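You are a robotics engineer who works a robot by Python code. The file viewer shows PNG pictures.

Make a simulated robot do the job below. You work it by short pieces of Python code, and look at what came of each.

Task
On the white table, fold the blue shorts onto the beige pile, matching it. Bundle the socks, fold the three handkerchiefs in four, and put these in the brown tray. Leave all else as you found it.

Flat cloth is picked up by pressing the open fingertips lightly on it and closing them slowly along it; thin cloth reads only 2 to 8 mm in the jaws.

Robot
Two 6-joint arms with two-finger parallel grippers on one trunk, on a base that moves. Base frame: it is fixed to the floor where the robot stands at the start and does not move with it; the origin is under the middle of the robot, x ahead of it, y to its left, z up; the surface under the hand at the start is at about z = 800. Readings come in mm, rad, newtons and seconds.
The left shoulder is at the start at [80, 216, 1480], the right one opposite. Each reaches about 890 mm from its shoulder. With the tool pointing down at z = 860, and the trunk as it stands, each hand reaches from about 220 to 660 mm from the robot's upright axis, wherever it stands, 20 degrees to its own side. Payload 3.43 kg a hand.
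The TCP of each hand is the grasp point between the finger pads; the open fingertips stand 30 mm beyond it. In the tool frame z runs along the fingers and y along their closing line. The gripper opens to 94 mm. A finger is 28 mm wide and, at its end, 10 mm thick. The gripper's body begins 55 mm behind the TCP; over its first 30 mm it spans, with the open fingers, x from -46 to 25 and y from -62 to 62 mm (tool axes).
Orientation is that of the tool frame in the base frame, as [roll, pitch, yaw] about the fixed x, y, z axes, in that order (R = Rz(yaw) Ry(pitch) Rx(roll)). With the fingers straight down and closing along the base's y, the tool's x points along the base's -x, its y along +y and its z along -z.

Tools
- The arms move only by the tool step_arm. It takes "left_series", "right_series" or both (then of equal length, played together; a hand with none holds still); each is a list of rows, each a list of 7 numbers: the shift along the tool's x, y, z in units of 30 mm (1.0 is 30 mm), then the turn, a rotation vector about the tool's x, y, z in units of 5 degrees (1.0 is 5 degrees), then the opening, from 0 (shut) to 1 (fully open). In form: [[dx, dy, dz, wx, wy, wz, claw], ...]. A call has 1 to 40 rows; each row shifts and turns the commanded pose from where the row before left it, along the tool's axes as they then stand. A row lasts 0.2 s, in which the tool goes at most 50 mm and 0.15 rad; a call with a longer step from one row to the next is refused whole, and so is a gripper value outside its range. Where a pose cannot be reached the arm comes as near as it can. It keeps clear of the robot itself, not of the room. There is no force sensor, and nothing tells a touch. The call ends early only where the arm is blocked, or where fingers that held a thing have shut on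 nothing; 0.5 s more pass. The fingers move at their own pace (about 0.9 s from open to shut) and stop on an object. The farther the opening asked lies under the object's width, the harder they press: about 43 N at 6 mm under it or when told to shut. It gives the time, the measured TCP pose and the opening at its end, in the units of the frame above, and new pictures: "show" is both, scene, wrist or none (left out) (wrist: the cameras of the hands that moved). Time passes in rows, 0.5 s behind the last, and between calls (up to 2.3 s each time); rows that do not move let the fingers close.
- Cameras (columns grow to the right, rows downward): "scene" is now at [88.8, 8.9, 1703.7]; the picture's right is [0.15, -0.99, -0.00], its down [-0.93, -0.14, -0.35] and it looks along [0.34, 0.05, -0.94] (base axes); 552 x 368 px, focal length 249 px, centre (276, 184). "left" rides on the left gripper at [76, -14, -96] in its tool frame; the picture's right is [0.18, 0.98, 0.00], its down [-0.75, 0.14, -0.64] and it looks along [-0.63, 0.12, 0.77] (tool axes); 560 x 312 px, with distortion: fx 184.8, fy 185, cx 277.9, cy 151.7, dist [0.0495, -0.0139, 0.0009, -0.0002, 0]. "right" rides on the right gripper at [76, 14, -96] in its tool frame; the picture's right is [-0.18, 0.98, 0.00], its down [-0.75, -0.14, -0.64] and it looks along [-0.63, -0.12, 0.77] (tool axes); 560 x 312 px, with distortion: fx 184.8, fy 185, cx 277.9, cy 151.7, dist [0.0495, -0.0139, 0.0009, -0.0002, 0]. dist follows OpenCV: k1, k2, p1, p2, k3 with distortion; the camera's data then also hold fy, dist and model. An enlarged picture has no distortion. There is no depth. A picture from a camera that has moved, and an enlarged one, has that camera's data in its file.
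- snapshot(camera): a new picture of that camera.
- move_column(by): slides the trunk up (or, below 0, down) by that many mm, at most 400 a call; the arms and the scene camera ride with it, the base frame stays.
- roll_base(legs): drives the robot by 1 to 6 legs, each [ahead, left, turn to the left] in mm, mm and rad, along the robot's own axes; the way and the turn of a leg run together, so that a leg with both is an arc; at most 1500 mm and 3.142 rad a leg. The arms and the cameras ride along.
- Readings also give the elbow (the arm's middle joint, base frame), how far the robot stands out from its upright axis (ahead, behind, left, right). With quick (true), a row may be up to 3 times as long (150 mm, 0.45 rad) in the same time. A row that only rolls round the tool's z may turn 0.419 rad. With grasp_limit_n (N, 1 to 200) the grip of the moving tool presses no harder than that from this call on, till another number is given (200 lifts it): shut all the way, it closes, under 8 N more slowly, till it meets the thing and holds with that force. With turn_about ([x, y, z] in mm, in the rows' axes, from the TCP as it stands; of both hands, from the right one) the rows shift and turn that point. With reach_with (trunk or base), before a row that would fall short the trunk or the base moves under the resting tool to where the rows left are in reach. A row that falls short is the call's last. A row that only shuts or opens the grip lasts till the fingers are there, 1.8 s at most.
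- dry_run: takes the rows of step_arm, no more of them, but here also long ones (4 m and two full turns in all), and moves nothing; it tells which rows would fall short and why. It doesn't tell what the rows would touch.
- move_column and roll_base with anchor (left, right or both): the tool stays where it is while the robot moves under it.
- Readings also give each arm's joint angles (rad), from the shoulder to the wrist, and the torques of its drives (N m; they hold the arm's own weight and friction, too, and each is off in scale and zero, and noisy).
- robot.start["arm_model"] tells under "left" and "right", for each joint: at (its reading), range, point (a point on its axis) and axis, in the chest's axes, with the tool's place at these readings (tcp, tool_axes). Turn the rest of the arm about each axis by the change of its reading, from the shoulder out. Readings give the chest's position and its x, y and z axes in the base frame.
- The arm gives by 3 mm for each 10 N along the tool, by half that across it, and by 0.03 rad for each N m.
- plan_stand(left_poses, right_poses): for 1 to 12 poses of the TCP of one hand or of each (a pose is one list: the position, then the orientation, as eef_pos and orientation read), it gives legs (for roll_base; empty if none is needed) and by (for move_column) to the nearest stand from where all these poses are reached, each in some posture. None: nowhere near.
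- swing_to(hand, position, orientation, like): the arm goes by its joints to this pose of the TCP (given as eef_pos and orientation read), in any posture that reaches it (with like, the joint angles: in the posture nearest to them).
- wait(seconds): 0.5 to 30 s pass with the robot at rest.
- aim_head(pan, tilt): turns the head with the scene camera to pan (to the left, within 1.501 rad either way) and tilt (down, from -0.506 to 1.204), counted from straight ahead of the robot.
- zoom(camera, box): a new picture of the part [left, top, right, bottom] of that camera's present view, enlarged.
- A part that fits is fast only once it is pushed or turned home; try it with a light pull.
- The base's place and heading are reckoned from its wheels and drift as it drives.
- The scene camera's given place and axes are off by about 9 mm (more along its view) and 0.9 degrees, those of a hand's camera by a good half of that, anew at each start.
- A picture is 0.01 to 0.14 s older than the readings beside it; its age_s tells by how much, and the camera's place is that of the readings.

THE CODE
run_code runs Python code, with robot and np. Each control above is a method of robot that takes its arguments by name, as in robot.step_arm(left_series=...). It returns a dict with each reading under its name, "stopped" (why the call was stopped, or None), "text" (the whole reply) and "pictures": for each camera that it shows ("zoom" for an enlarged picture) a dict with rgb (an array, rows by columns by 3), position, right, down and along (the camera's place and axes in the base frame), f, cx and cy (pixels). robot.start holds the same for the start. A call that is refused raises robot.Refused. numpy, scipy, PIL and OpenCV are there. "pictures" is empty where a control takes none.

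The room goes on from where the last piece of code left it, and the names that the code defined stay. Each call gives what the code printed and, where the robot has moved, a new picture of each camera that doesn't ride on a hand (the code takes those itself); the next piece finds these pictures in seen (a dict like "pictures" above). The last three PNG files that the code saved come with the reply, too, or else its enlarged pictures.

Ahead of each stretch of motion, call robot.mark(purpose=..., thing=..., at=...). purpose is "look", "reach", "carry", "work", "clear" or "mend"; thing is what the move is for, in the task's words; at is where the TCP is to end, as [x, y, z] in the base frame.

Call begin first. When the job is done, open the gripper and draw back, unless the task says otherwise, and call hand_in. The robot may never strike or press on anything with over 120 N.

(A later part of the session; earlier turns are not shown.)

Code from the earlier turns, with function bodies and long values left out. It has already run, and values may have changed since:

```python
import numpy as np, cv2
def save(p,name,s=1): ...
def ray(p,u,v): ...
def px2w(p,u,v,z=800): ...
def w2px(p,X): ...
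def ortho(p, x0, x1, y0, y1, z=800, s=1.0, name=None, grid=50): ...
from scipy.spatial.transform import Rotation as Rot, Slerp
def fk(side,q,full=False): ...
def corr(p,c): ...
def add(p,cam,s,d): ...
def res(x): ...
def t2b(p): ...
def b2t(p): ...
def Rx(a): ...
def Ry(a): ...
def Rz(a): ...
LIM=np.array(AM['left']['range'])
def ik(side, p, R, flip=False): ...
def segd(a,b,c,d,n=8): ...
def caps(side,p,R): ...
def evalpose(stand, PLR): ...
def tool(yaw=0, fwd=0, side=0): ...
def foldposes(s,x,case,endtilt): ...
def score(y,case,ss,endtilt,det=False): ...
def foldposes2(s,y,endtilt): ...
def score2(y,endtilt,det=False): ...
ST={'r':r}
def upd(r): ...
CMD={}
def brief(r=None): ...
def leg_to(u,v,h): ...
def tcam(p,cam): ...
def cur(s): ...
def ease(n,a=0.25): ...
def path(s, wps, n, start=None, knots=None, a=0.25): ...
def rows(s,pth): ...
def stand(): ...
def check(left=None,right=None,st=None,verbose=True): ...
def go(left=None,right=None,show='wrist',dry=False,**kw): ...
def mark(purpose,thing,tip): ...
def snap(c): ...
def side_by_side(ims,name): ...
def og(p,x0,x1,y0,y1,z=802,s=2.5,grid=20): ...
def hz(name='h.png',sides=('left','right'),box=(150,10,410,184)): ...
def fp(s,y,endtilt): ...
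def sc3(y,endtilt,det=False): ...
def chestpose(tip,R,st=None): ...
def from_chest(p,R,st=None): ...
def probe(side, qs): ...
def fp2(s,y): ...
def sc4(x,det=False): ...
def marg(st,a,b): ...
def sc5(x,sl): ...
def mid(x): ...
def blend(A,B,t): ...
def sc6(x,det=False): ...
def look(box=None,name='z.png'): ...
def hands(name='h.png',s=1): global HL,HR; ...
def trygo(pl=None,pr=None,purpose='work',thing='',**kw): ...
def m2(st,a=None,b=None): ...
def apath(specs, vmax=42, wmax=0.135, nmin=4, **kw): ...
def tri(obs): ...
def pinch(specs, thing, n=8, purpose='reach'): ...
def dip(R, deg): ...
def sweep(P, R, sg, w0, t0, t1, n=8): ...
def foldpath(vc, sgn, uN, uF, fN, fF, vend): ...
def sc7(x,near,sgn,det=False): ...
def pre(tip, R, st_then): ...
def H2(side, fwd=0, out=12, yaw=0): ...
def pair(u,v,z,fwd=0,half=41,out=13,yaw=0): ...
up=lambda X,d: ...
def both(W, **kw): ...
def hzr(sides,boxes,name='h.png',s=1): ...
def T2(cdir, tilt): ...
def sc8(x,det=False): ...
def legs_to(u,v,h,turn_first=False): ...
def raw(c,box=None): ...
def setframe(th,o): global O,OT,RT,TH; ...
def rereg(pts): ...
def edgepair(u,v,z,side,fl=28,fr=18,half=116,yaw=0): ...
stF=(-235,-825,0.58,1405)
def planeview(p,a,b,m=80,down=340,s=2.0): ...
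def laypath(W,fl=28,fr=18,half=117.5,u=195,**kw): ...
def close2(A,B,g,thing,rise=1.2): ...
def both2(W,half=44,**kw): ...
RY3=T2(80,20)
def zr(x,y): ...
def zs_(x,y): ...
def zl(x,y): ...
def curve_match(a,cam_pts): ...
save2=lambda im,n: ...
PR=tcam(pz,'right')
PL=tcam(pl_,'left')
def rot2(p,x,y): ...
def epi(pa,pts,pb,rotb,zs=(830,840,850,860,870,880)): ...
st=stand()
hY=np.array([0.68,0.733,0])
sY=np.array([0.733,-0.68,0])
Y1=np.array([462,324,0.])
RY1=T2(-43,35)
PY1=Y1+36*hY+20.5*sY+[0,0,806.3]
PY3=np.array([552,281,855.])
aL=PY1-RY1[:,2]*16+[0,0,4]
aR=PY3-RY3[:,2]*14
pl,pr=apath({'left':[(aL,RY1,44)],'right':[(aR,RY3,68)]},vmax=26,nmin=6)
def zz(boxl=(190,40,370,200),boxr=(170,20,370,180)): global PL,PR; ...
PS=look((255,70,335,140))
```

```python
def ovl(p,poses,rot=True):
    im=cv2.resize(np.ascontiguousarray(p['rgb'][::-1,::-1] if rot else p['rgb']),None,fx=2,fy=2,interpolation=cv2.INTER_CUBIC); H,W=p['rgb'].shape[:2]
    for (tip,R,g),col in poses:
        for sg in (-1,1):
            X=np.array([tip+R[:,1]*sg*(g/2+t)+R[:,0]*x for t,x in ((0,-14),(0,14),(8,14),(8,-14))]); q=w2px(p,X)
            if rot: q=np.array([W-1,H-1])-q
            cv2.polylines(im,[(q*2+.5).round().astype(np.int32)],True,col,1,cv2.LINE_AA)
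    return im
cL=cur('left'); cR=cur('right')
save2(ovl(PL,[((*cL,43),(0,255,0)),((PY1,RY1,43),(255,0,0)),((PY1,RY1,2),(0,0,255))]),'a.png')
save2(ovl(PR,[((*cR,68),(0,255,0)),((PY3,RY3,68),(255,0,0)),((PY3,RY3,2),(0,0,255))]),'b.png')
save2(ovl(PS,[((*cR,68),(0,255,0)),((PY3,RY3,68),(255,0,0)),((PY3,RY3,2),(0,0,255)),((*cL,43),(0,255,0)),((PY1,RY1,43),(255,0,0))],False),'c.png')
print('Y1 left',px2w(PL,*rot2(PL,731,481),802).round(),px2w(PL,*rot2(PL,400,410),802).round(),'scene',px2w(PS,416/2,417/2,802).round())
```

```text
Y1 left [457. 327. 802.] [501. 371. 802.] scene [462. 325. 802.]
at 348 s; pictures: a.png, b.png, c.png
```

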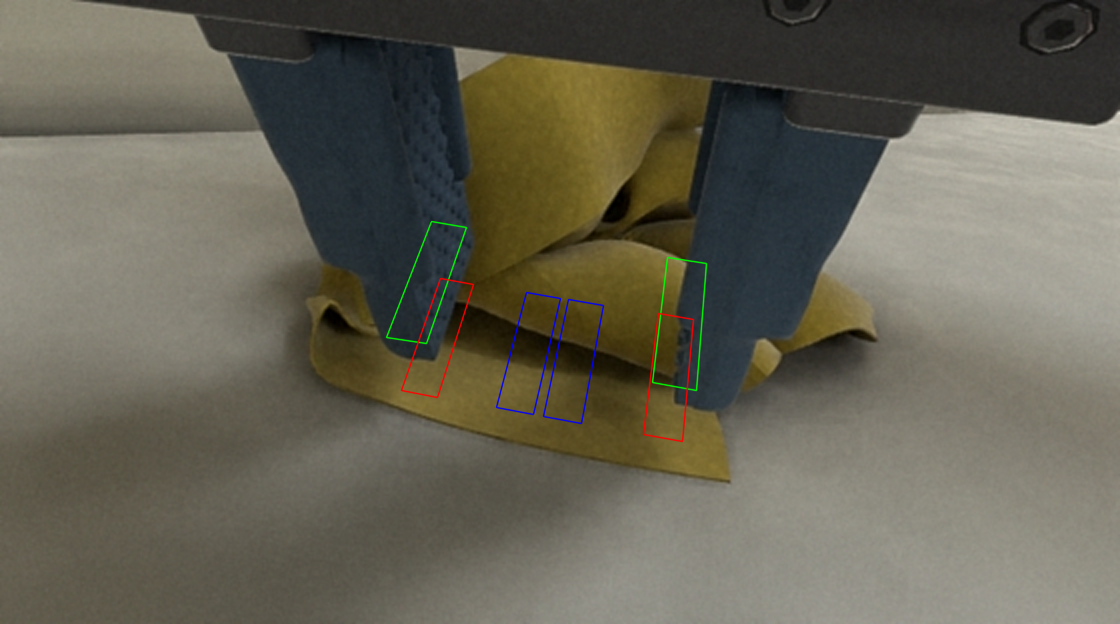

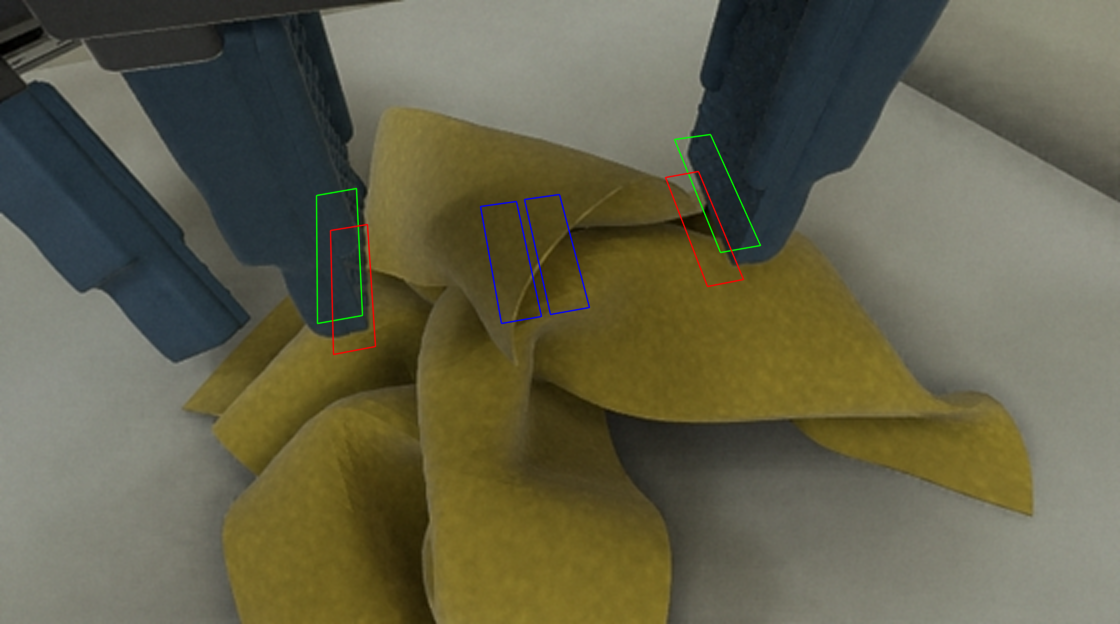

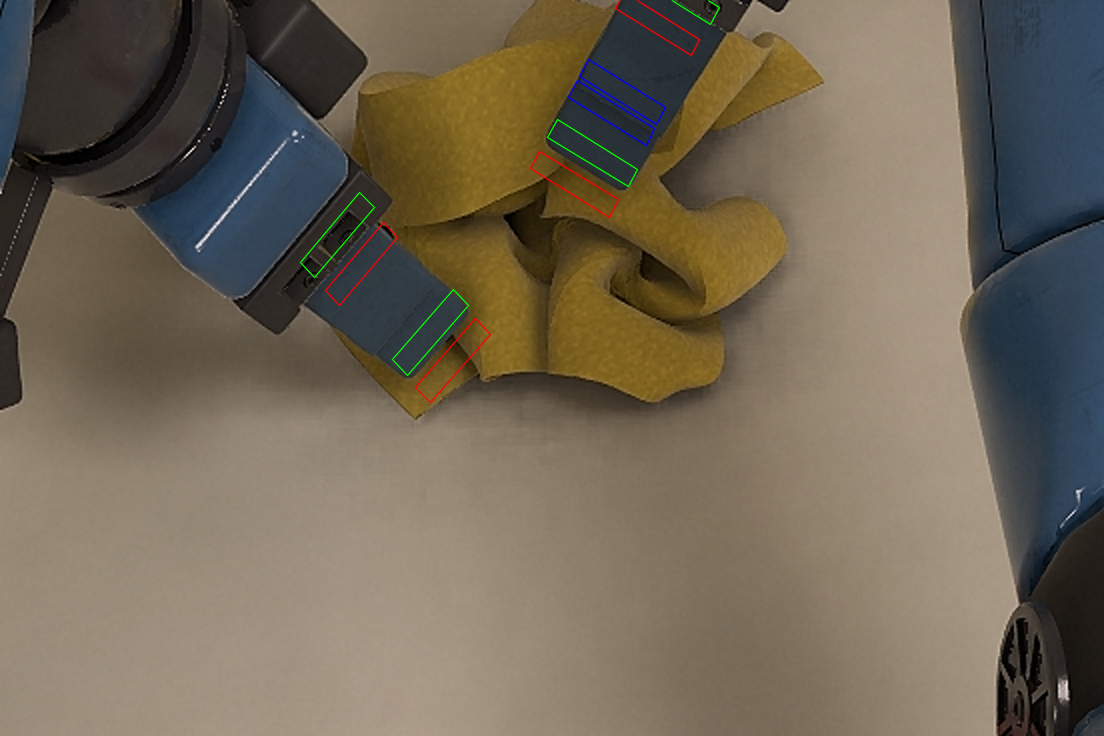

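```python
PY1=Y1+35*hY+22.5*sY+[0,0,806.3]; PY3=np.array([551,283,854.5])
pl,pr=apath({'left':[(PY1,RY1,44)],'right':[(PY3,RY3,68)]},vmax=10,nmin=4)
ts=np.r_[np.linspace(0,1,9)[1:],1]
pl=pl+[(PY1+[0,0,1.0*t],RY1,44*(1-t)) for t in ts]; pr=pr+[(PY3,RY3,68*(1-t)) for t in ts]
print(trygo(pl,pr,'reach','yellow handkerchief corners')); brief()
zz(); PS=look((255,60,335,130))
```

```text
clear 58 | L reach 13 joint 0.55 elbow 156 | R reach 56 joint 0.23 elbow 141 [11  3  3  0  3  0  3]
t 354.0 stopped None base [-47.0, 148.4, 0.63] chest [-49.6, 149.3, 1201.3]
left tip [503.1 333.9 810.1] zax [ 0.42 -0.39 -0.82] w 1.9 q [-0.422, 0.977, 0.0, 0.623, 0.45, -1.171, -0.86] tq [-0.13, 19.31, 1.5, 4.34, 0.12, 0.13, -0.02] ('cmd err', array([ 0.7, -0.4,  2.7]))
right tip [550.4 283.2 853.8] zax [ 0.06  0.34 -0.94] w 4.9 q [0.145, 0.885, 0.0, 1.037, 0.316, -1.749, -1.011] tq [-0.26, 22.23, -0.17, 6.42, 0.19, 0.41, -0.13] ('cmd err', array([-0.6,  0.1, -0.7]))
True
t 354.0 stopped None base [-47.0, 148.4, 0.63] chest [-49.6, 149.3, 1201.3]
left tip [503.1 333.9 810.1] zax [ 0.42 -0.39 -0.82] w 1.9 q [-0.422, 0.977, 0.0, 0.623, 0.45, -1.171, -0.86] tq [-0.13, 19.31, 1.5, 4.34, 0.12, 0.13, -0.02] ('cmd err', array([ 0.7, -0.4,  2.7]))
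right tip [550.4 283.2 853.8] zax [ 0.06  0.34 -0.94] w 4.9 q [0.145, 0.885, 0.0, 1.037, 0.316, -1.749, -1.011] tq [-0.26, 22.23, -0.17, 6.42, 0.19, 0.41, -0.13] ('cmd err', array([-0.6,  0.1, -0.7]))
at 357 s; pictures: scene, a.png, b.png, z.png
```

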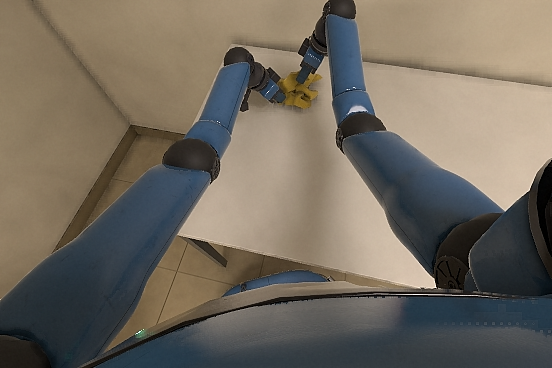

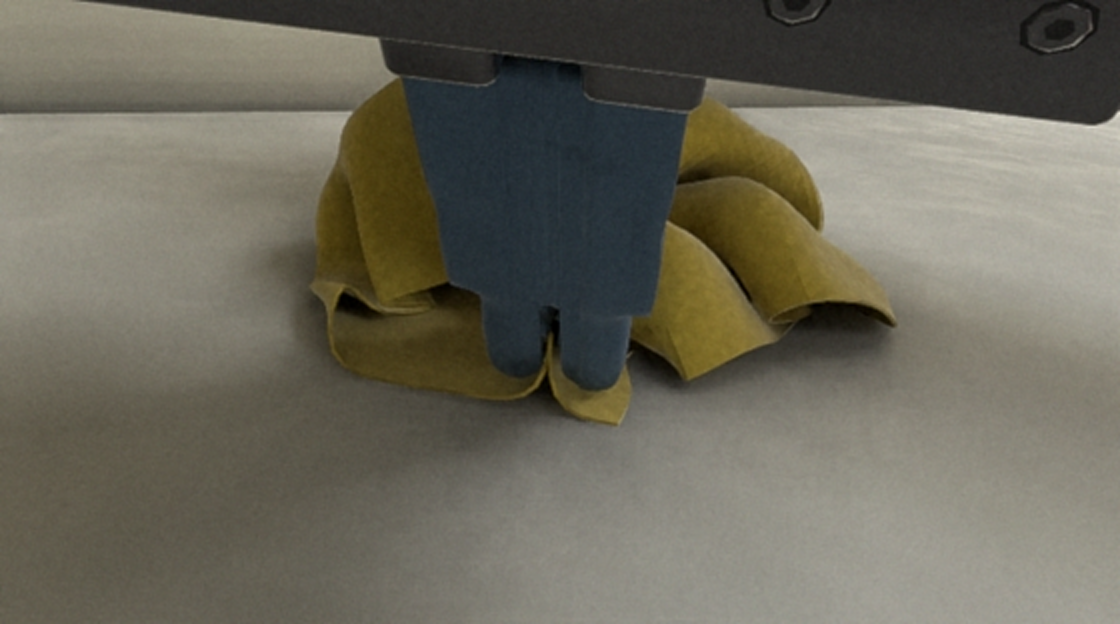

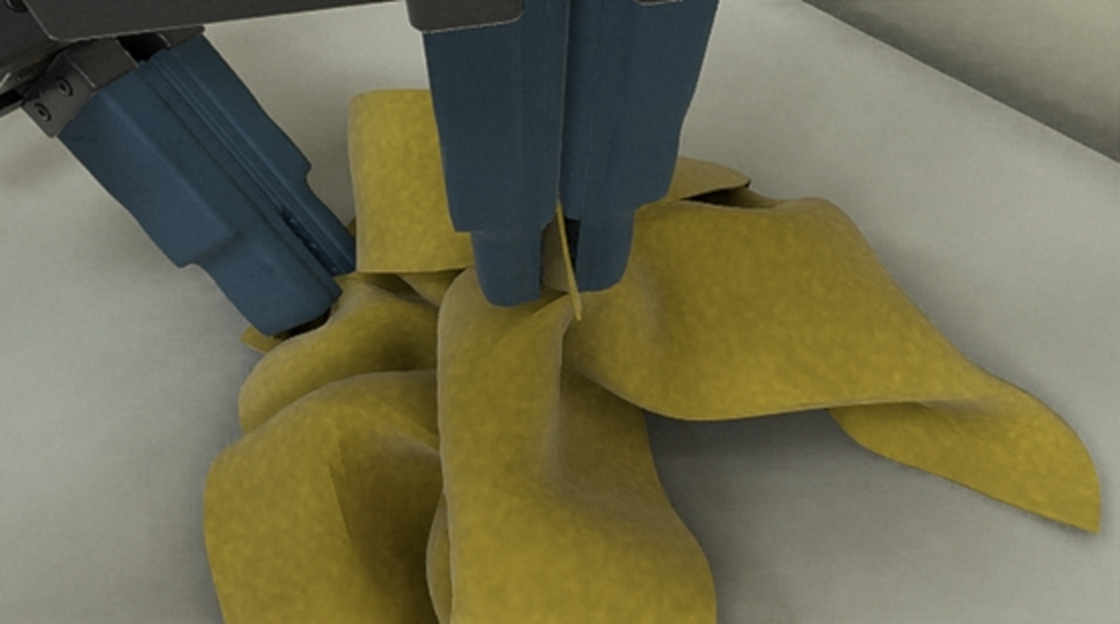

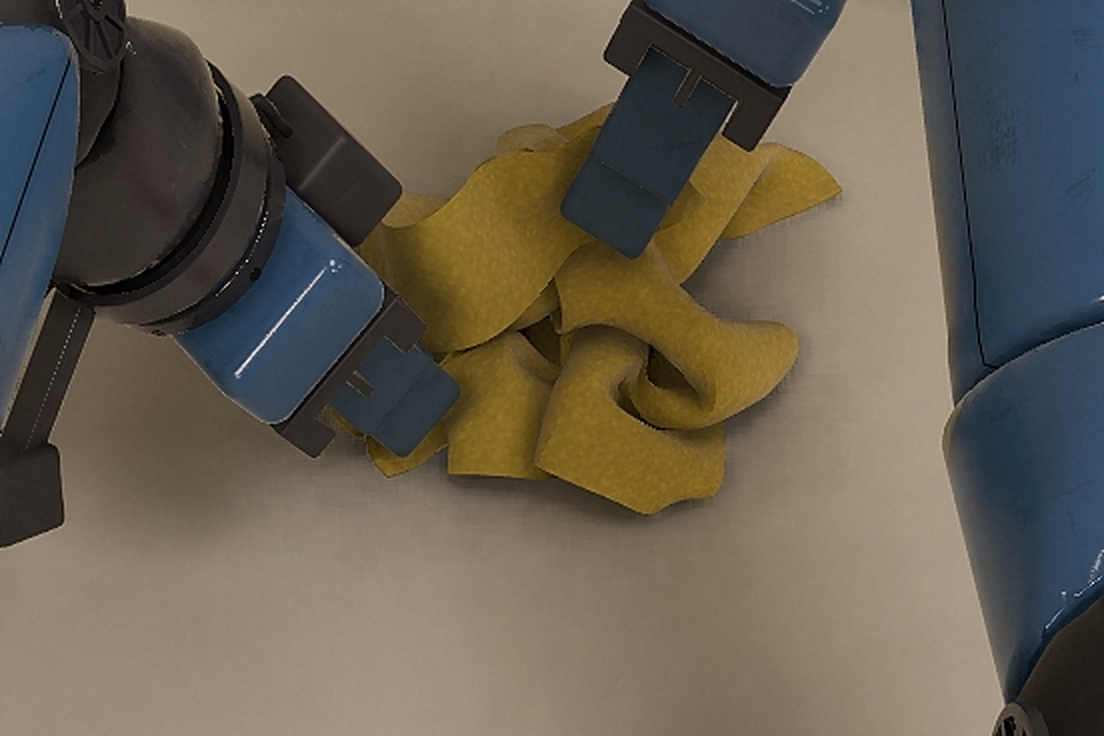

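```python
pl,pr=apath({'left':[(np.array([496,338,835.]),RY1,0),(np.array([462,350,885.]),T2(-55,33),0)],'right':[(np.array([555,279,885.]),RY3,0),(np.array([590,255,930.]),T2(72,22),0)]},vmax=18,nmin=6)
print(trygo(pl,pr,'work','yellow handkerchief: lift and spread')); brief()
hands(); PS=look((235,40,355,140))
```

```text
clear 60 | L reach 16 joint 0.44 elbow 156 | R reach 50 joint 0.18 elbow 144 [0 0 7 7 7 4 0]
t 361.9 stopped None base [-47.0, 148.4, 0.63] chest [-49.0, 149.6, 1201.3]
left tip [461.9 349.9 884.7] zax [ 0.32 -0.45 -0.84] w 1.9 q [-0.375, 0.927, 0.0, 0.976, 0.487, -1.574, -0.942] tq [0.3, 22.46, 1.06, 6.68, 0.47, 0.46, 0.02] ('cmd err', array([-0.2, -0. , -0.4]))
right tip [590.1 254.7 928.4] zax [ 0.11  0.36 -0.93] w 4.9 q [0.208, 1.023, 0.0, 0.99, 0.337, -1.794, -0.906] tq [-0.77, 22.91, -0.29, 6.61, 0.45, 0.08, -0.13] ('cmd err', array([ 0.2, -0.4, -1.6]))
True
t 361.9 stopped None base [-47.0, 148.4, 0.63] chest [-49.0, 149.6, 1201.3]
left tip [461.9 349.9 884.7] zax [ 0.32 -0.45 -0.84] w 1.9 q [-0.375, 0.927, 0.0, 0.976, 0.487, -1.574, -0.942] tq [0.3, 22.46, 1.06, 6.68, 0.47, 0.46, 0.02] ('cmd err', array([-0.2, -0. , -0.4]))
right tip [590.1 254.7 928.4] zax [ 0.11  0.36 -0.93] w 4.9 q [0.208, 1.023, 0.0, 0.99, 0.337, -1.794, -0.906] tq [-0.77, 22.91, -0.29, 6.61, 0.45, 0.08, -0.13] ('cmd err', array([ 0.2, -0.4, -1.6]))
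at 364 s; pictures: scene, h.png, z.png
```

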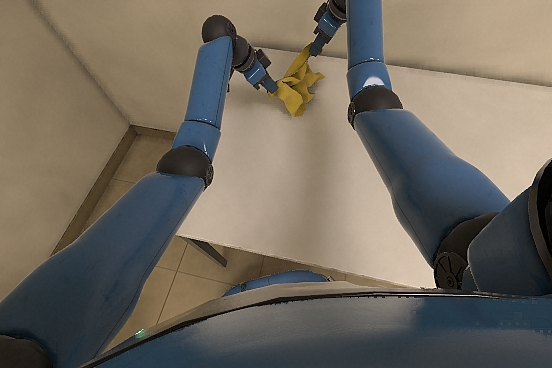

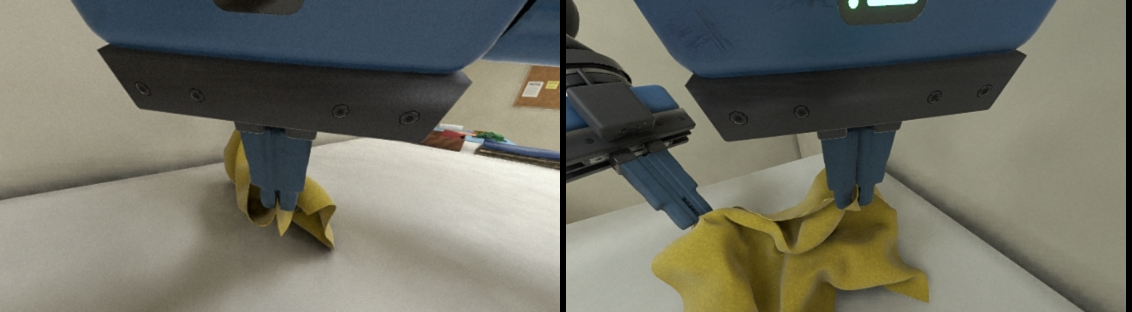

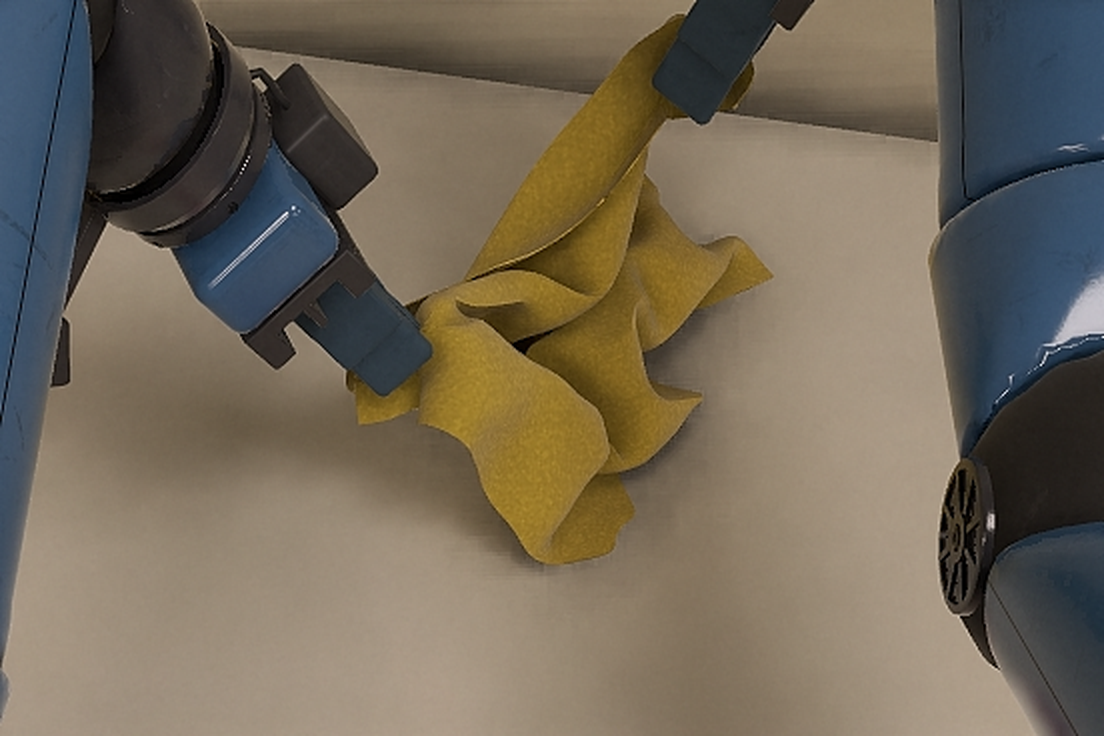

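```python
mark('carry','yellow handkerchief',cur('left')[0]+[0,0,204])
r=upd(robot.move_column(by=204)); CMD.clear(); brief()
hands(); PS=look((200,30,380,200))
print(LIM)
for stx in [stF,(-235,-760,0.58,1405),(-235,-700,0.58,1405),(-235,-760,0.58,1360)]:
    print(stx)
    for v,z in ((-665,1100),(-560,970),(-392,810)):
        print('  ',v,m2(stx,(np.array([85,v,z]),T2(-80,35)),(np.array([305,v,z+4]),T2(30,10))))
```

```text
t 366.9 stopped None base [-47.0, 148.4, 0.63] chest [-48.4, 149.8, 1405.0]
left tip [ 462.   350.2 1087.7] zax [ 0.32 -0.45 -0.84] w 1.9 q [-0.375, 0.925, 0.0, 0.976, 0.487, -1.574, -0.942] tq [0.62, 22.36, 1.27, 6.82, 0.56, 0.24, 0.04] 
right tip [ 590.3  255.1 1131.8] zax [ 0.11  0.35 -0.93] w 4.8 q [0.206, 1.021, 0.0, 0.993, 0.333, -1.796, -0.908] tq [-0.24, 21.97, -0.33, 6.67, 0.25, 0.24, -0.15] 
[[-0.97     1.8675 ]
 [-1.15192  2.16421]
 [ 0.       0.     ]
 [ 0.03491  2.56563]
 [-2.86234  2.86234]
 [-2.00713  2.00713]
 [-3.00197  3.00197]]
(-235, -825, 0.58, 1405)
   -665 cl 89 l reach 312 joint -0.27 elb 205 q[-0.39  0.26  2.21  0.86 -2.28 -0.95] | r reach 256 joint -0.32 elb 243 q[-0.13  0.49  2.01 -0.04 -2.33  0.16]
   -560 cl 89 l reach 225 joint -0.11 elb 192 q[-0.12  0.15  1.89  0.7  -2.11 -1.51] | r reach 148 joint 0.14 elb 238 q[-0.29  0.47  1.56 -0.06 -1.86  0.33]
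   -392 cl 89 l reach 51 joint 0.24 elb 228 q[ 0.2   0.41  1.    0.5  -1.77 -2.16] | r reach -46 joint 0.18 elb 366 q[-0.46  0.95  0.22 -0.1  -1.02  0.57]
(-235, -760, 0.58, 1405)
   -665 cl 70 l reach 318 joint -0.20 elb 203 q[-0.57  0.25  2.24  0.78 -2.21 -0.84] | r reach 294 joint -0.39 elb 229 q[-0.    0.42  2.15 -0.02 -2.39  0.05]
   -560 cl 89 l reach 246 joint -0.03 elb 187 q[-0.28  0.08  1.97  0.69 -2.03 -1.37] | r reach 192 joint 0.07 elb 217 q[-0.2   0.34  1.76 -0.05 -1.93  0.24]
   -392 cl 89 l reach 84 joint 0.23 elb 205 q[ 0.09  0.27  1.22  0.54 -1.78 -2.03] | r reach 1 joint 0.30 elb 337 q[-0.41  0.86  0.33 -0.09 -1.04  0.5 ]
(-235, -700, 0.58, 1405)
   -665 cl 52 l reach 314 joint -0.12 elb 204 q[-0.74  0.26  2.22  0.69 -2.13 -0.75] | r reach 323 joint -0.44 elb 219 q[ 0.14  0.36  2.26  0.02 -2.44 -0.06]
   -560 cl 89 l reach 257 joint 0.06 elb 185 q[-0.44  0.05  2.02  0.66 -1.95 -1.25] | r reach 228 joint 0.03 elb 203 q[-0.1   0.25  1.9  -0.03 -1.98  0.14]
   -392 cl 89 l reach 109 joint 0.26 elb 193 q[-0.02  0.16  1.37  0.57 -1.75 -1.91] | r reach 42 joint 0.63 elb 254 q[-0.34  0.54  0.93 -0.07 -1.31  0.41]
(-235, -760, 0.58, 1360)
   -665 cl 71 l reach 329 joint -0.30 elb 173 q[-0.57  0.36  2.28  0.87 -2.3  -0.7 ] | r reach 300 joint -0.51 elb 205 q[-0.    0.52  2.17 -0.02 -2.52  0.04]
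   -560 cl 89 l reach 269 joint -0.13 elb 146 q[-0.28  0.14  2.06  0.74 -2.14 -1.27] | r reach 208 joint -0.05 elb 181 q[-0.2   0.4   1.83 -0.05 -2.06  0.23]
   -392 cl 89 l reach 113 joint 0.10 elb 158 q[ 0.09  0.25  1.39  0.56 -1.9  -1.95] | r reach 24 joint 0.56 elb 254 q[-0.41  0.73  0.75 -0.08 -1.32  0.48]
at 369 s; pictures: scene, h.png, z.png
```

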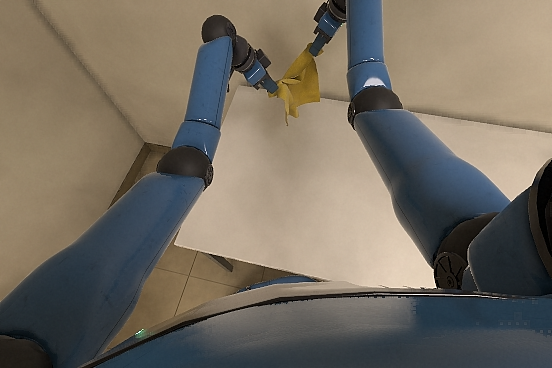

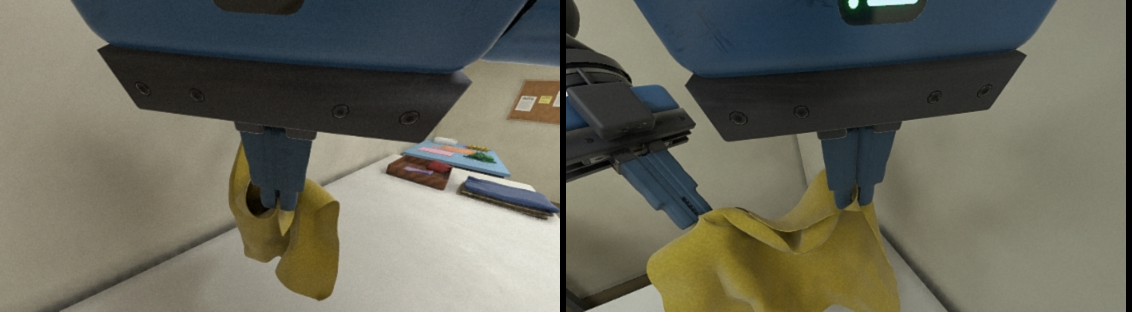

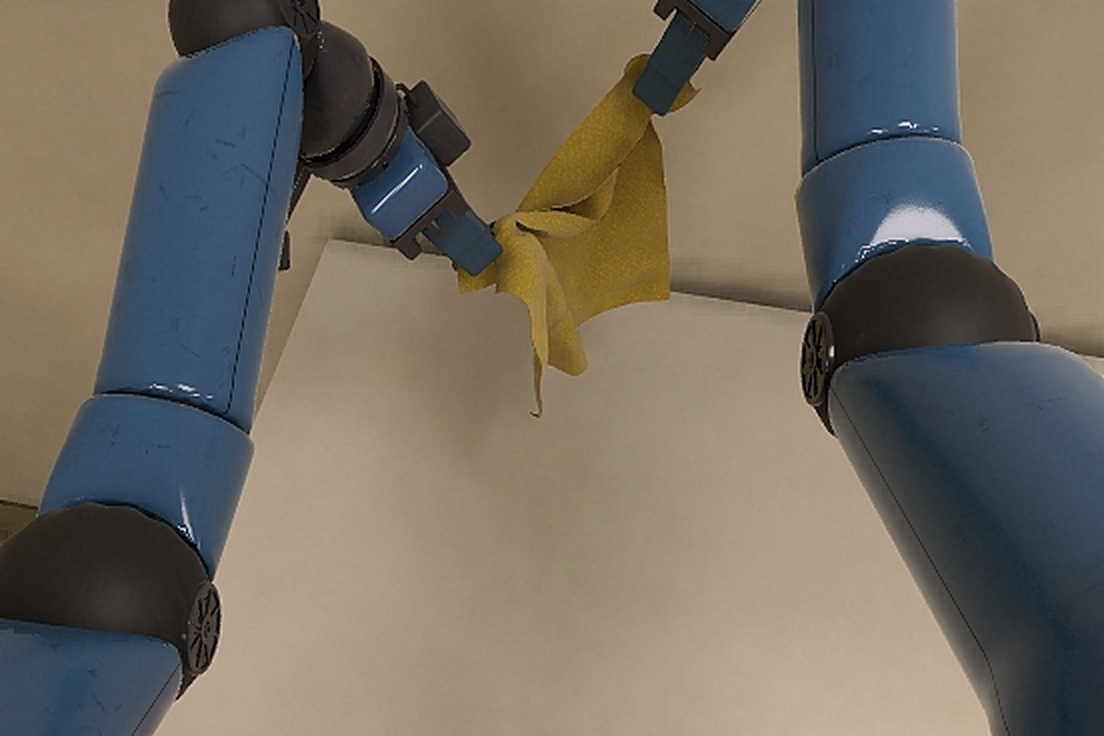

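```python
def yl(v,z,sl,sr,half=100,u=200,yL=-75,yR=60,fL=10,fR=10):
    return (np.array([u-half,v,z],float),tool(yL,fL,sl)),(np.array([u+half,v,z],float),tool(yR,fR,sr))
for v,z,sl,sr in [(-385,1105,0,25),(-385,1105,10,25),(-385,1105,25,25),(-470,990,20,25),(-580,905,30,25),(-660,830,35,25),(-660,830,20,25),(-690,820,45,25)]:
    for fL in (10,25):
        print(v,z,sl,sr,fL,m2(stF,*yl(v,z,sl,sr,fL=fL,fR=20)))
zz((150,0,400,170),(150,0,400,170))
```

```text
-385 1105 0 25 10 cl 45 l reach 271 joint -0.37 elb 238 q[-0.02  0.46  2.07  0.13 -2.38 -1.76] | r reach 121 joint 0.39 elb 300 q[-0.48  0.73  1.43 -0.11 -1.62  0.06]
-385 1105 0 25 25 cl 73 l reach 314 joint -0.17 elb 214 q[ 0.06  0.33  2.22  0.31 -2.17 -1.73] | r reach 121 joint 0.39 elb 300 q[-0.48  0.73  1.43 -0.11 -1.62  0.06]
-385 1105 10 25 10 cl 42 l reach 289 joint -0.31 elb 229 q[-0.11  0.42  2.14 -0.1  -2.32 -1.87] | r reach 121 joint 0.39 elb 300 q[-0.48  0.73  1.43 -0.11 -1.62  0.06]
-385 1105 10 25 25 cl 71 l reach 334 joint -0.10 elb 207 q[-0.02  0.28  2.29  0.1  -2.11 -1.83] | r reach 121 joint 0.39 elb 300 q[-0.48  0.73  1.43 -0.11 -1.62  0.06]
-385 1105 25 25 10 cl 44 l reach 308 joint -0.16 elb 215 q[-0.25  0.33  2.2  -0.42 -2.17 -1.98] | r reach 121 joint 0.39 elb 300 q[-0.48  0.73  1.43 -0.11 -1.62  0.06]
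-385 1105 25 25 25 cl 72 l reach 353 joint 0.05 elb 196 q[-0.17  0.19  2.36 -0.2  -1.96 -1.95] | r reach 121 joint 0.39 elb 300 q[-0.48  0.73  1.43 -0.11 -1.62  0.06]
-470 990 20 25 10 cl 42 l reach 282 joint 0.05 elb 188 q[-0.43  0.1   2.11 -0.34 -1.95 -1.66] | r reach 157 joint 0.54 elb 228 q[-0.4   0.41  1.6  -0.06 -1.46 -0.  ]
-470 990 20 25 25 cl 71 l reach 320 joint 0.32 elb 181 q[-0.38 -0.07  2.25 -0.22 -1.66 -1.66] | r reach 157 joint 0.54 elb 228 q[-0.4   0.41  1.6  -0.06 -1.46 -0.  ]
-580 905 30 25 10 cl 8 l reach 217 joint 0.12 elb 184 q[-0.85  0.02  1.86 -0.56 -1.8  -1.24] | r reach 188 joint 0.70 elb 190 q[-0.24  0.12  1.74  0.02 -1.31 -0.15]
-580 905 30 25 25 cl 55 l reach 249 joint 0.10 elb 181 q[-0.87 -0.15  1.98 -0.59 -1.51 -1.2 ] | r reach 188 joint 0.70 elb 190 q[-0.24  0.12  1.74  0.02 -1.31 -0.15]
-660 830 35 25 10 cl -27 l reach 132 joint -0.12 elb 189 q[-1.09  0.11  1.48 -0.62 -1.71 -0.91] | r reach 177 joint 0.87 elb 182 q[-0.08 -0.04  1.69  0.12 -1.11 -0.33]
-660 830 35 25 25 cl 20 l reach 159 joint -0.17 elb 182 q[-1.14 -0.04  1.61 -0.73 -1.49 -0.85] | r reach 177 joint 0.87 elb 182 q[-0.08 -0.04  1.69  0.12 -1.11 -0.33]
-660 830 20 25 10 cl 14 l reach 168 joint 0.01 elb 185 q[-0.96  0.04  1.65 -0.39 -1.65 -1.  ] | r reach 177 joint 0.87 elb 182 q[-0.08 -0.04  1.69  0.12 -1.11 -0.33]
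-660 830 20 25 25 cl 54 l reach 193 joint -0.04 elb 181 q[-1.01 -0.11  1.76 -0.48 -1.39 -0.93] | r reach 177 joint 0.87 elb 182 q[-0.08 -0.04  1.69  0.12 -1.11 -0.33]
-690 820 45 25 10 cl -40 l reach 83 joint -0.24 elb 201 q[-1.21  0.23  1.22 -0.74 -1.75 -0.77] | r reach 181 joint 0.85 elb 181 q[-0.   -0.09  1.71  0.16 -1.09 -0.42]
-690 820 45 25 25 cl 1 l reach 110 joint -0.31 elb 187 q[-1.28  0.07  1.37 -0.87 -1.58 -0.74] | r reach 181 joint 0.85 elb 181 q[-0.   -0.09  1.71  0.16 -1.09 -0.42]
at 372 s; pictures: a.png, b.png
```

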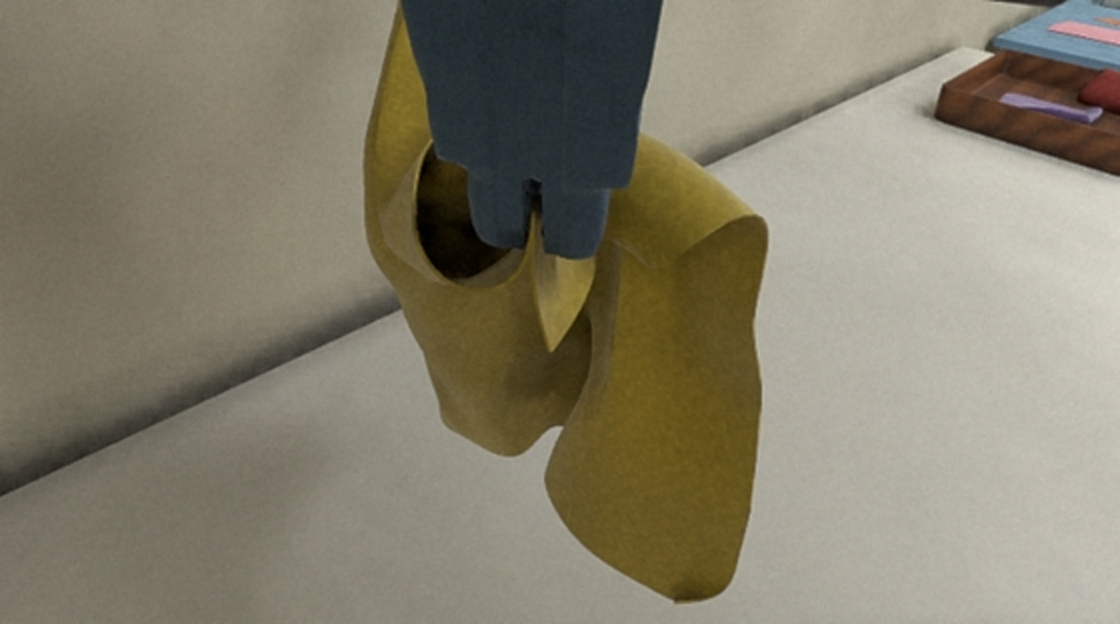

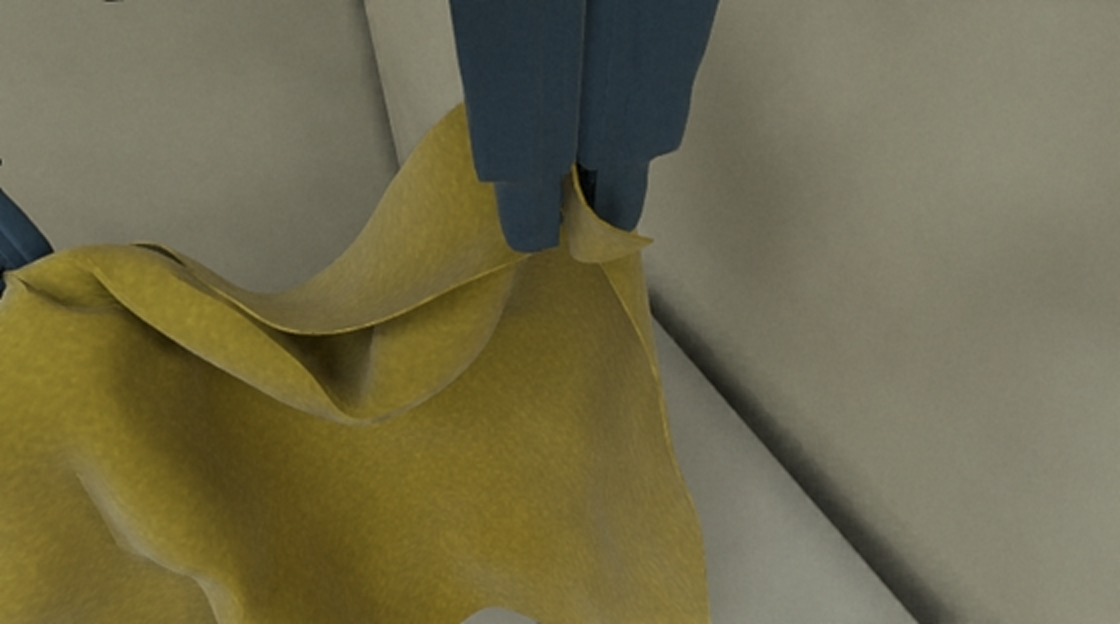

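```python
brief()
# A: face A up, hands lead to the left ; B: face B up, hands lead to the right
print('A')
for stx in [(-235,-720,0.50,1405),(-235,-680,0.45,1405),(-235,-640,0.35,1405)]:
    print(stx)
    for v,z,L_,R_ in [(-655,1105,tool(-50,38,-5),tool(40,38,0)),(-640,1050,tool(-55,32,-8),tool(40,32,0)),(-560,970,tool(-65,22,-15),tool(40,20,-5)),(-392,812,tool(-80,15,-28),tool(40,10,-10))]:
        print('  ',v,m2(stx,(np.array([100,v,z]),L_),(np.array([300,v,z+4]),R_)))
print('B')
for stx in [stF,(-235,-880,0.58,1405),(-235,-860,0.45,1405)]:
    print(stx)
    for v,z,sl,sr,f in [(-385,1105,25,25,28),(-470,990,25,25,25),(-580,905,25,25,25),(-660,830,25,25,25)]:
        print('  ',v,m2(stx,*yl(v,z,sl,sr,fL=f,fR=20)))
```

```text
t 366.9 stopped None base [-47.0, 148.4, 0.63] chest [-48.4, 149.8, 1405.0]
left tip [ 462.   350.2 1087.7] zax [ 0.32 -0.45 -0.84] w 1.9 q [-0.375, 0.925, 0.0, 0.976, 0.487, -1.574, -0.942] tq [0.62, 22.36, 1.27, 6.82, 0.56, 0.24, 0.04] 
right tip [ 590.3  255.1 1131.8] zax [ 0.11  0.35 -0.93] w 4.8 q [0.206, 1.021, 0.0, 0.993, 0.333, -1.796, -0.908] tq [-0.24, 21.97, -0.33, 6.67, 0.25, 0.24, -0.15] 
A
(-235, -720, 0.5, 1405)
   -655 cl -11 l reach 393 joint -0.11 elb 186 q[-1.08  0.06  2.49 -0.3  -1.92 -0.46] | r reach 358 joint 0.02 elb 194 q[-0.28  0.16  2.37 -0.49 -1.98 -0.25]
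   -640 cl 9 l reach 370 joint 0.01 elb 182 q[-0.96 -0.03  2.41 -0.13 -1.82 -0.53] | r reach 320 joint 0.08 elb 191 q[-0.27  0.13  2.24 -0.41 -1.92 -0.15]
   -560 cl 52 l reach 324 joint 0.28 elb 181 q[-0.54 -0.12  2.26  0.23 -1.73 -0.96] | r reach 201 joint 0.10 elb 209 q[-0.37  0.29  1.8  -0.34 -1.9   0.01]
   -392 cl 72 l reach 144 joint 0.39 elb 185 q[ 0.09  0.04  1.54  0.55 -1.62 -1.9 ] | r reach -25 joint 0.18 elb 360 q[-0.52  0.93  0.22 -0.26 -1.22  0.4 ]
(-235, -680, 0.45, 1405)
   -655 cl -20 l reach 378 joint -0.20 elb 188 q[-1.17  0.1   2.44 -0.39 -1.94 -0.38] | r reach 373 joint 0.03 elb 191 q[-0.24  0.13  2.42 -0.44 -1.97 -0.31]
   -640 cl -1 l reach 360 joint -0.09 elb 183 q[-1.06  0.    2.38 -0.21 -1.84 -0.43] | r reach 333 joint 0.10 elb 188 q[-0.23  0.09  2.29 -0.36 -1.91 -0.22]
   -560 cl 44 l reach 329 joint 0.29 elb 181 q[-0.64 -0.14  2.28  0.17 -1.7  -0.83] | r reach 218 joint 0.10 elb 203 q[-0.35  0.25  1.86 -0.33 -1.9  -0.05]
   -392 cl 72 l reach 165 joint 0.42 elb 182 q[ 0.06 -0.04  1.64  0.55 -1.59 -1.83] | r reach -6 joint 0.18 elb 355 q[-0.53  0.92  0.22 -0.26 -1.19  0.37]
(-235, -640, 0.35, 1405)
   -655 cl -29 l reach 365 joint -0.26 elb 191 q[-1.23  0.13  2.4  -0.49 -1.97 -0.28] | r reach 374 joint 0.06 elb 190 q[-0.24  0.13  2.43 -0.38 -1.95 -0.36]
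   -640 cl -11 l reach 353 joint -0.15 elb 184 q[-1.12  0.02  2.36 -0.3  -1.86 -0.31] | r reach 334 joint 0.12 elb 188 q[-0.24  0.09  2.29 -0.32 -1.89 -0.28]
   -560 cl 35 l reach 338 joint 0.26 elb 182 q[-0.71 -0.17  2.31  0.09 -1.68 -0.69] | r reach 222 joint 0.12 elb 201 q[-0.38  0.23  1.88 -0.31 -1.89 -0.11]
   -392 cl 72 l reach 189 joint 0.46 elb 181 q[ 0.08 -0.15  1.75  0.55 -1.55 -1.76] | r reach 2 joint 0.35 elb 329 q[-0.58  0.83  0.38 -0.26 -1.26  0.3 ]
B
(-235, -825, 0.58, 1405)
   -385 cl 78 l reach 359 joint 0.10 elb 193 q[-0.15  0.16  2.38 -0.15 -1.9  -1.95] | r reach 121 joint 0.39 elb 300 q[-0.48  0.73  1.43 -0.11 -1.62  0.06]
   -470 cl 72 l reach 319 joint 0.33 elb 181 q[-0.44 -0.09  2.24 -0.33 -1.62 -1.65] | r reach 157 joint 0.54 elb 228 q[-0.4   0.41  1.6  -0.06 -1.46 -0.  ]
   -580 cl 65 l reach 258 joint 0.15 elb 181 q[-0.82 -0.15  2.02 -0.49 -1.5  -1.23] | r reach 188 joint 0.70 elb 190 q[-0.24  0.12  1.74  0.02 -1.31 -0.15]
   -660 cl 41 l reach 183 joint -0.09 elb 181 q[-1.06 -0.09  1.72 -0.57 -1.42 -0.9 ] | r reach 177 joint 0.87 elb 182 q[-0.08 -0.04  1.69  0.12 -1.11 -0.33]
(-235, -880, 0.58, 1405)
   -385 cl 78 l reach 334 joint 0.14 elb 199 q[ 0.01  0.22  2.29 -0.05 -1.87 -2.04] | r reach 73 joint 0.44 elb 339 q[-0.53  0.87  1.16 -0.13 -1.49  0.11]
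   -470 cl 72 l reach 308 joint 0.36 elb 181 q[-0.26 -0.06  2.2  -0.23 -1.58 -1.8 ] | r reach 114 joint 0.52 elb 253 q[-0.45  0.54  1.39 -0.09 -1.39  0.06]
   -580 cl 72 l reach 263 joint 0.34 elb 182 q[-0.63 -0.18  2.04 -0.42 -1.42 -1.39] | r reach 154 joint 0.65 elb 201 q[-0.32  0.23  1.59 -0.02 -1.27 -0.06]
   -660 cl 60 l reach 197 joint 0.07 elb 181 q[-0.9  -0.15  1.78 -0.53 -1.34 -1.04] | r reach 152 joint 0.78 elb 186 q[-0.19  0.06  1.58  0.05 -1.09 -0.21]
(-235, -860, 0.45, 1405)
   -385 cl 78 l reach 370 joint 0.10 elb 191 q[ 0.12  0.13  2.41 -0.06 -1.91 -2.03] | r reach 62 joint 0.34 elb 351 q[-0.63  0.91  1.08 -0.12 -1.45  0.09]
   -470 cl 72 l reach 336 joint 0.27 elb 181 q[-0.18 -0.15  2.3  -0.26 -1.59 -1.76] | r reach 103 joint 0.41 elb 261 q[-0.56  0.57  1.33 -0.08 -1.36  0.03]
   -580 cl 72 l reach 281 joint 0.37 elb 185 q[-0.6  -0.25  2.11 -0.46 -1.45 -1.3 ] | r reach 142 joint 0.54 elb 206 q[-0.43  0.27  1.53 -0.01 -1.26 -0.09]
   -660 cl 56 l reach 208 joint 0.09 elb 183 q[-0.88 -0.2   1.82 -0.56 -1.39 -0.94] | r reach 141 joint 0.68 elb 188 q[-0.29  0.1   1.53  0.07 -1.08 -0.24]
at 372 s; pictures: none, as the robot has not moved
```

```python
S=snap('scene'); save2(cv2.resize(S['rgb'],None,fx=2,fy=2),'c.png')
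print('wall foot',[px2w(S,*q,0).round() for q in [(150,143),(100,212),(60,268)]])
stY=(-235,-865,0.58,1405)
A,B=yl(-372,1112,22,25,half=98,fL=28,fR=20)
a=pre(*A,stY); b=pre(*B,stY); print(a[0].round(),b[0].round())
o,cl=evalpose(stand(),{'left':(a[0]-30*a[1][:,2],a[1]),'right':(b[0]-30*b[1][:,2],b[1])})
st=stand(); q,m,c=caps('left',Rz(st[2]).T@(a[0]-30*a[1][:,2]-np.array([st[0],st[1],st[3]])),Rz(st[2]).T@a[1])
for p0,p1,rr in c: print((Rz(st[2])@p0+[st[0],st[1],st[3]]).round(),(Rz(st[2])@p1+[st[0],st[1],st[3]]).round(),rr)
print(leg_to(*stY[:3]))
pl,pr=apath({'left':[(*a,0)],'right':[(*b,0)]},vmax=30,a=0.3); check(pl,pr); print(len(pl),[round(np.linalg.norm(x[0]-y[0])) for x,y in zip(pl,pr)])
```

```text
wall foot [array([ 835., 1473.,    0.]), array([ 214., 1557.,    0.]), array([-180., 1607.,    0.])]
[ 187.  626. 1112.] [ 381.  600. 1112.]
[-235.  413. 1405.] [-121.  470. 1064.] 60
[-121.  470. 1064.] [  67.  564. 1304.] 48
[  67.  564. 1304.] [ 141.  603. 1186.] 48
[  93.  602. 1168.] [ 178.  598. 1220.] 28
[ 105.  584. 1243.] [ 103.  667. 1227.] 22
[-529.7292279332161, -904.9123526757116, 0.1419435954661431]
clear 60 | L reach 52 joint -0.00 elbow 204 | R reach 53 joint 0.20 elbow 320 [12  0 11 18  0  3 11]
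19 [166, 166, 166, 166, 167, 168, 169, 171, 173, 175, 177, 180, 183, 187, 190, 192, 194, 195, 196]
at 375 s; pictures: c.png
```

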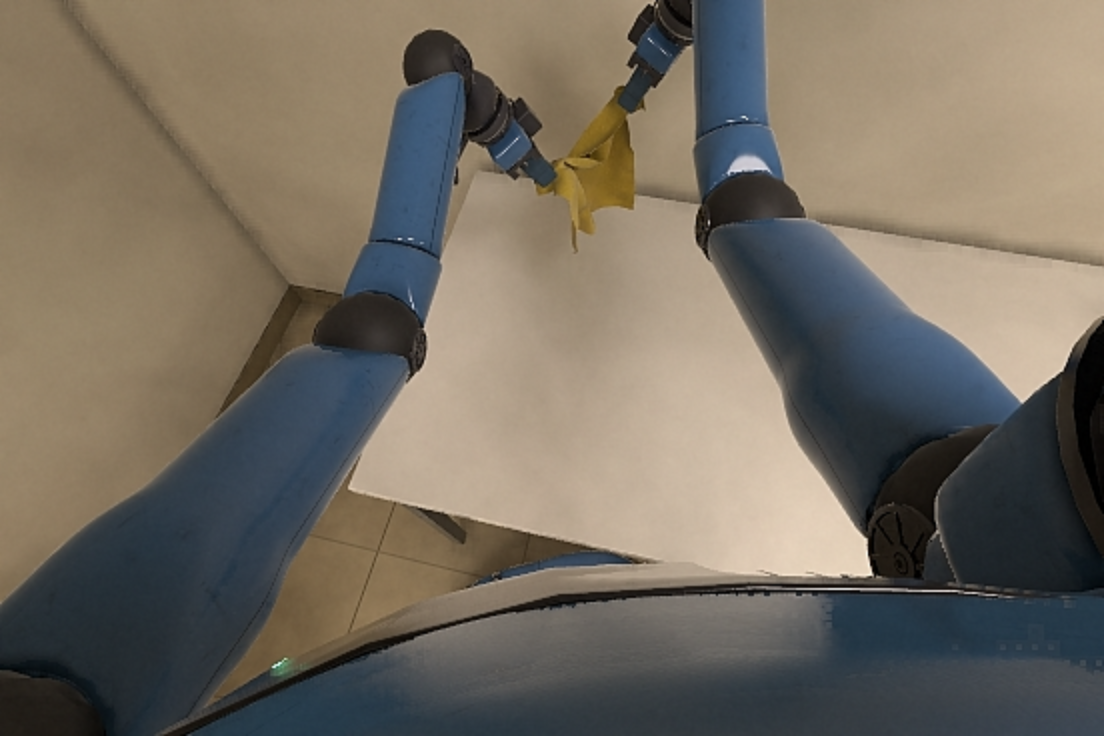

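```python
c0=cur('left'); c1=cur('right')
Rm=Slerp([0,1],Rot.from_matrix([c0[1],a[1]]))(0.55).as_matrix(); hd=Rz(st[2])
Rm=hd@Ry(-np.radians(7))@hd.T@Rm
mL=c0[0]+(a[0]-c0[0])*.55+[8,4,0]; mR=c1[0]+(b[0]-c1[0])*.55+[12,0,0]; RmR=Slerp([0,1],Rot.from_matrix([c1[1],b[1]]))(0.55).as_matrix()
pl,pr=apath({'left':[(mL,Rm,0),(*a,0)],'right':[(mR,RmR,0),(*b,0)]},vmax=30,a=0.3,knots=[0,.55,1]); M=check(pl,pr); print(len(pl),[round(np.linalg.norm(x[0]-y[0])) for x,y in zip(pl,pr)])
if M[:,2].min()>0.03:
    print(trygo(pl,pr,'work','yellow handkerchief: spread it')); brief(); hands(); PS=look((80,60,300,230))
```

```text
clear 69 | L reach 52 joint 0.07 elbow 204 | R reach 52 joint 0.21 elbow 327 [13  0 14 18  0  0 11]
19 [166, 167, 167, 168, 170, 172, 174, 176, 178, 180, 182, 185, 187, 190, 192, 193, 195, 196, 196]
clear 69 | L reach 52 joint 0.07 elbow 204 | R reach 52 joint 0.21 elbow 327 [13  0 14 18  0  0 11]
t 382.8 stopped None base [-47.0, 148.4, 0.63] chest [-49.0, 149.7, 1405.1]
left tip [ 186.7  626.8 1113.7] zax [ 0.51  0.27 -0.82] w 1.9 q [0.019, 0.262, 0.0, 2.283, -0.014, -1.936, -2.016] tq [0.49, 11.09, 0.6, 4.59, -0.05, 0.64, 0.0] ('cmd err', array([0.1, 0.3, 1.7]))
right tip [ 380.3  599.9 1113.8] zax [ 0.39  0.35 -0.85] w 4.8 q [-0.525, 0.871, 0.0, 1.183, -0.122, -1.515, 0.108] tq [-0.47, 21.18, -0.27, 6.86, -0.2, 0.58, -0.12] ('cmd err', array([-0.5,  0.3,  1.9]))
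True
t 382.8 stopped None base [-47.0, 148.4, 0.63] chest [-49.0, 149.7, 1405.1]
left tip [ 186.7  626.8 1113.7] zax [ 0.51  0.27 -0.82] w 1.9 q [0.019, 0.262, 0.0, 2.283, -0.014, -1.936, -2.016] tq [0.49, 11.09, 0.6, 4.59, -0.05, 0.64, 0.0] ('cmd err', array([0.1, 0.3, 1.7]))
right tip [ 380.3  599.9 1113.8] zax [ 0.39  0.35 -0.85] w 4.8 q [-0.525, 0.871, 0.0, 1.183, -0.122, -1.515, 0.108] tq [-0.47, 21.18, -0.27, 6.86, -0.2, 0.58, -0.12] ('cmd err', array([-0.5,  0.3,  1.9]))
at 385 s; pictures: scene, h.png, z.png
```

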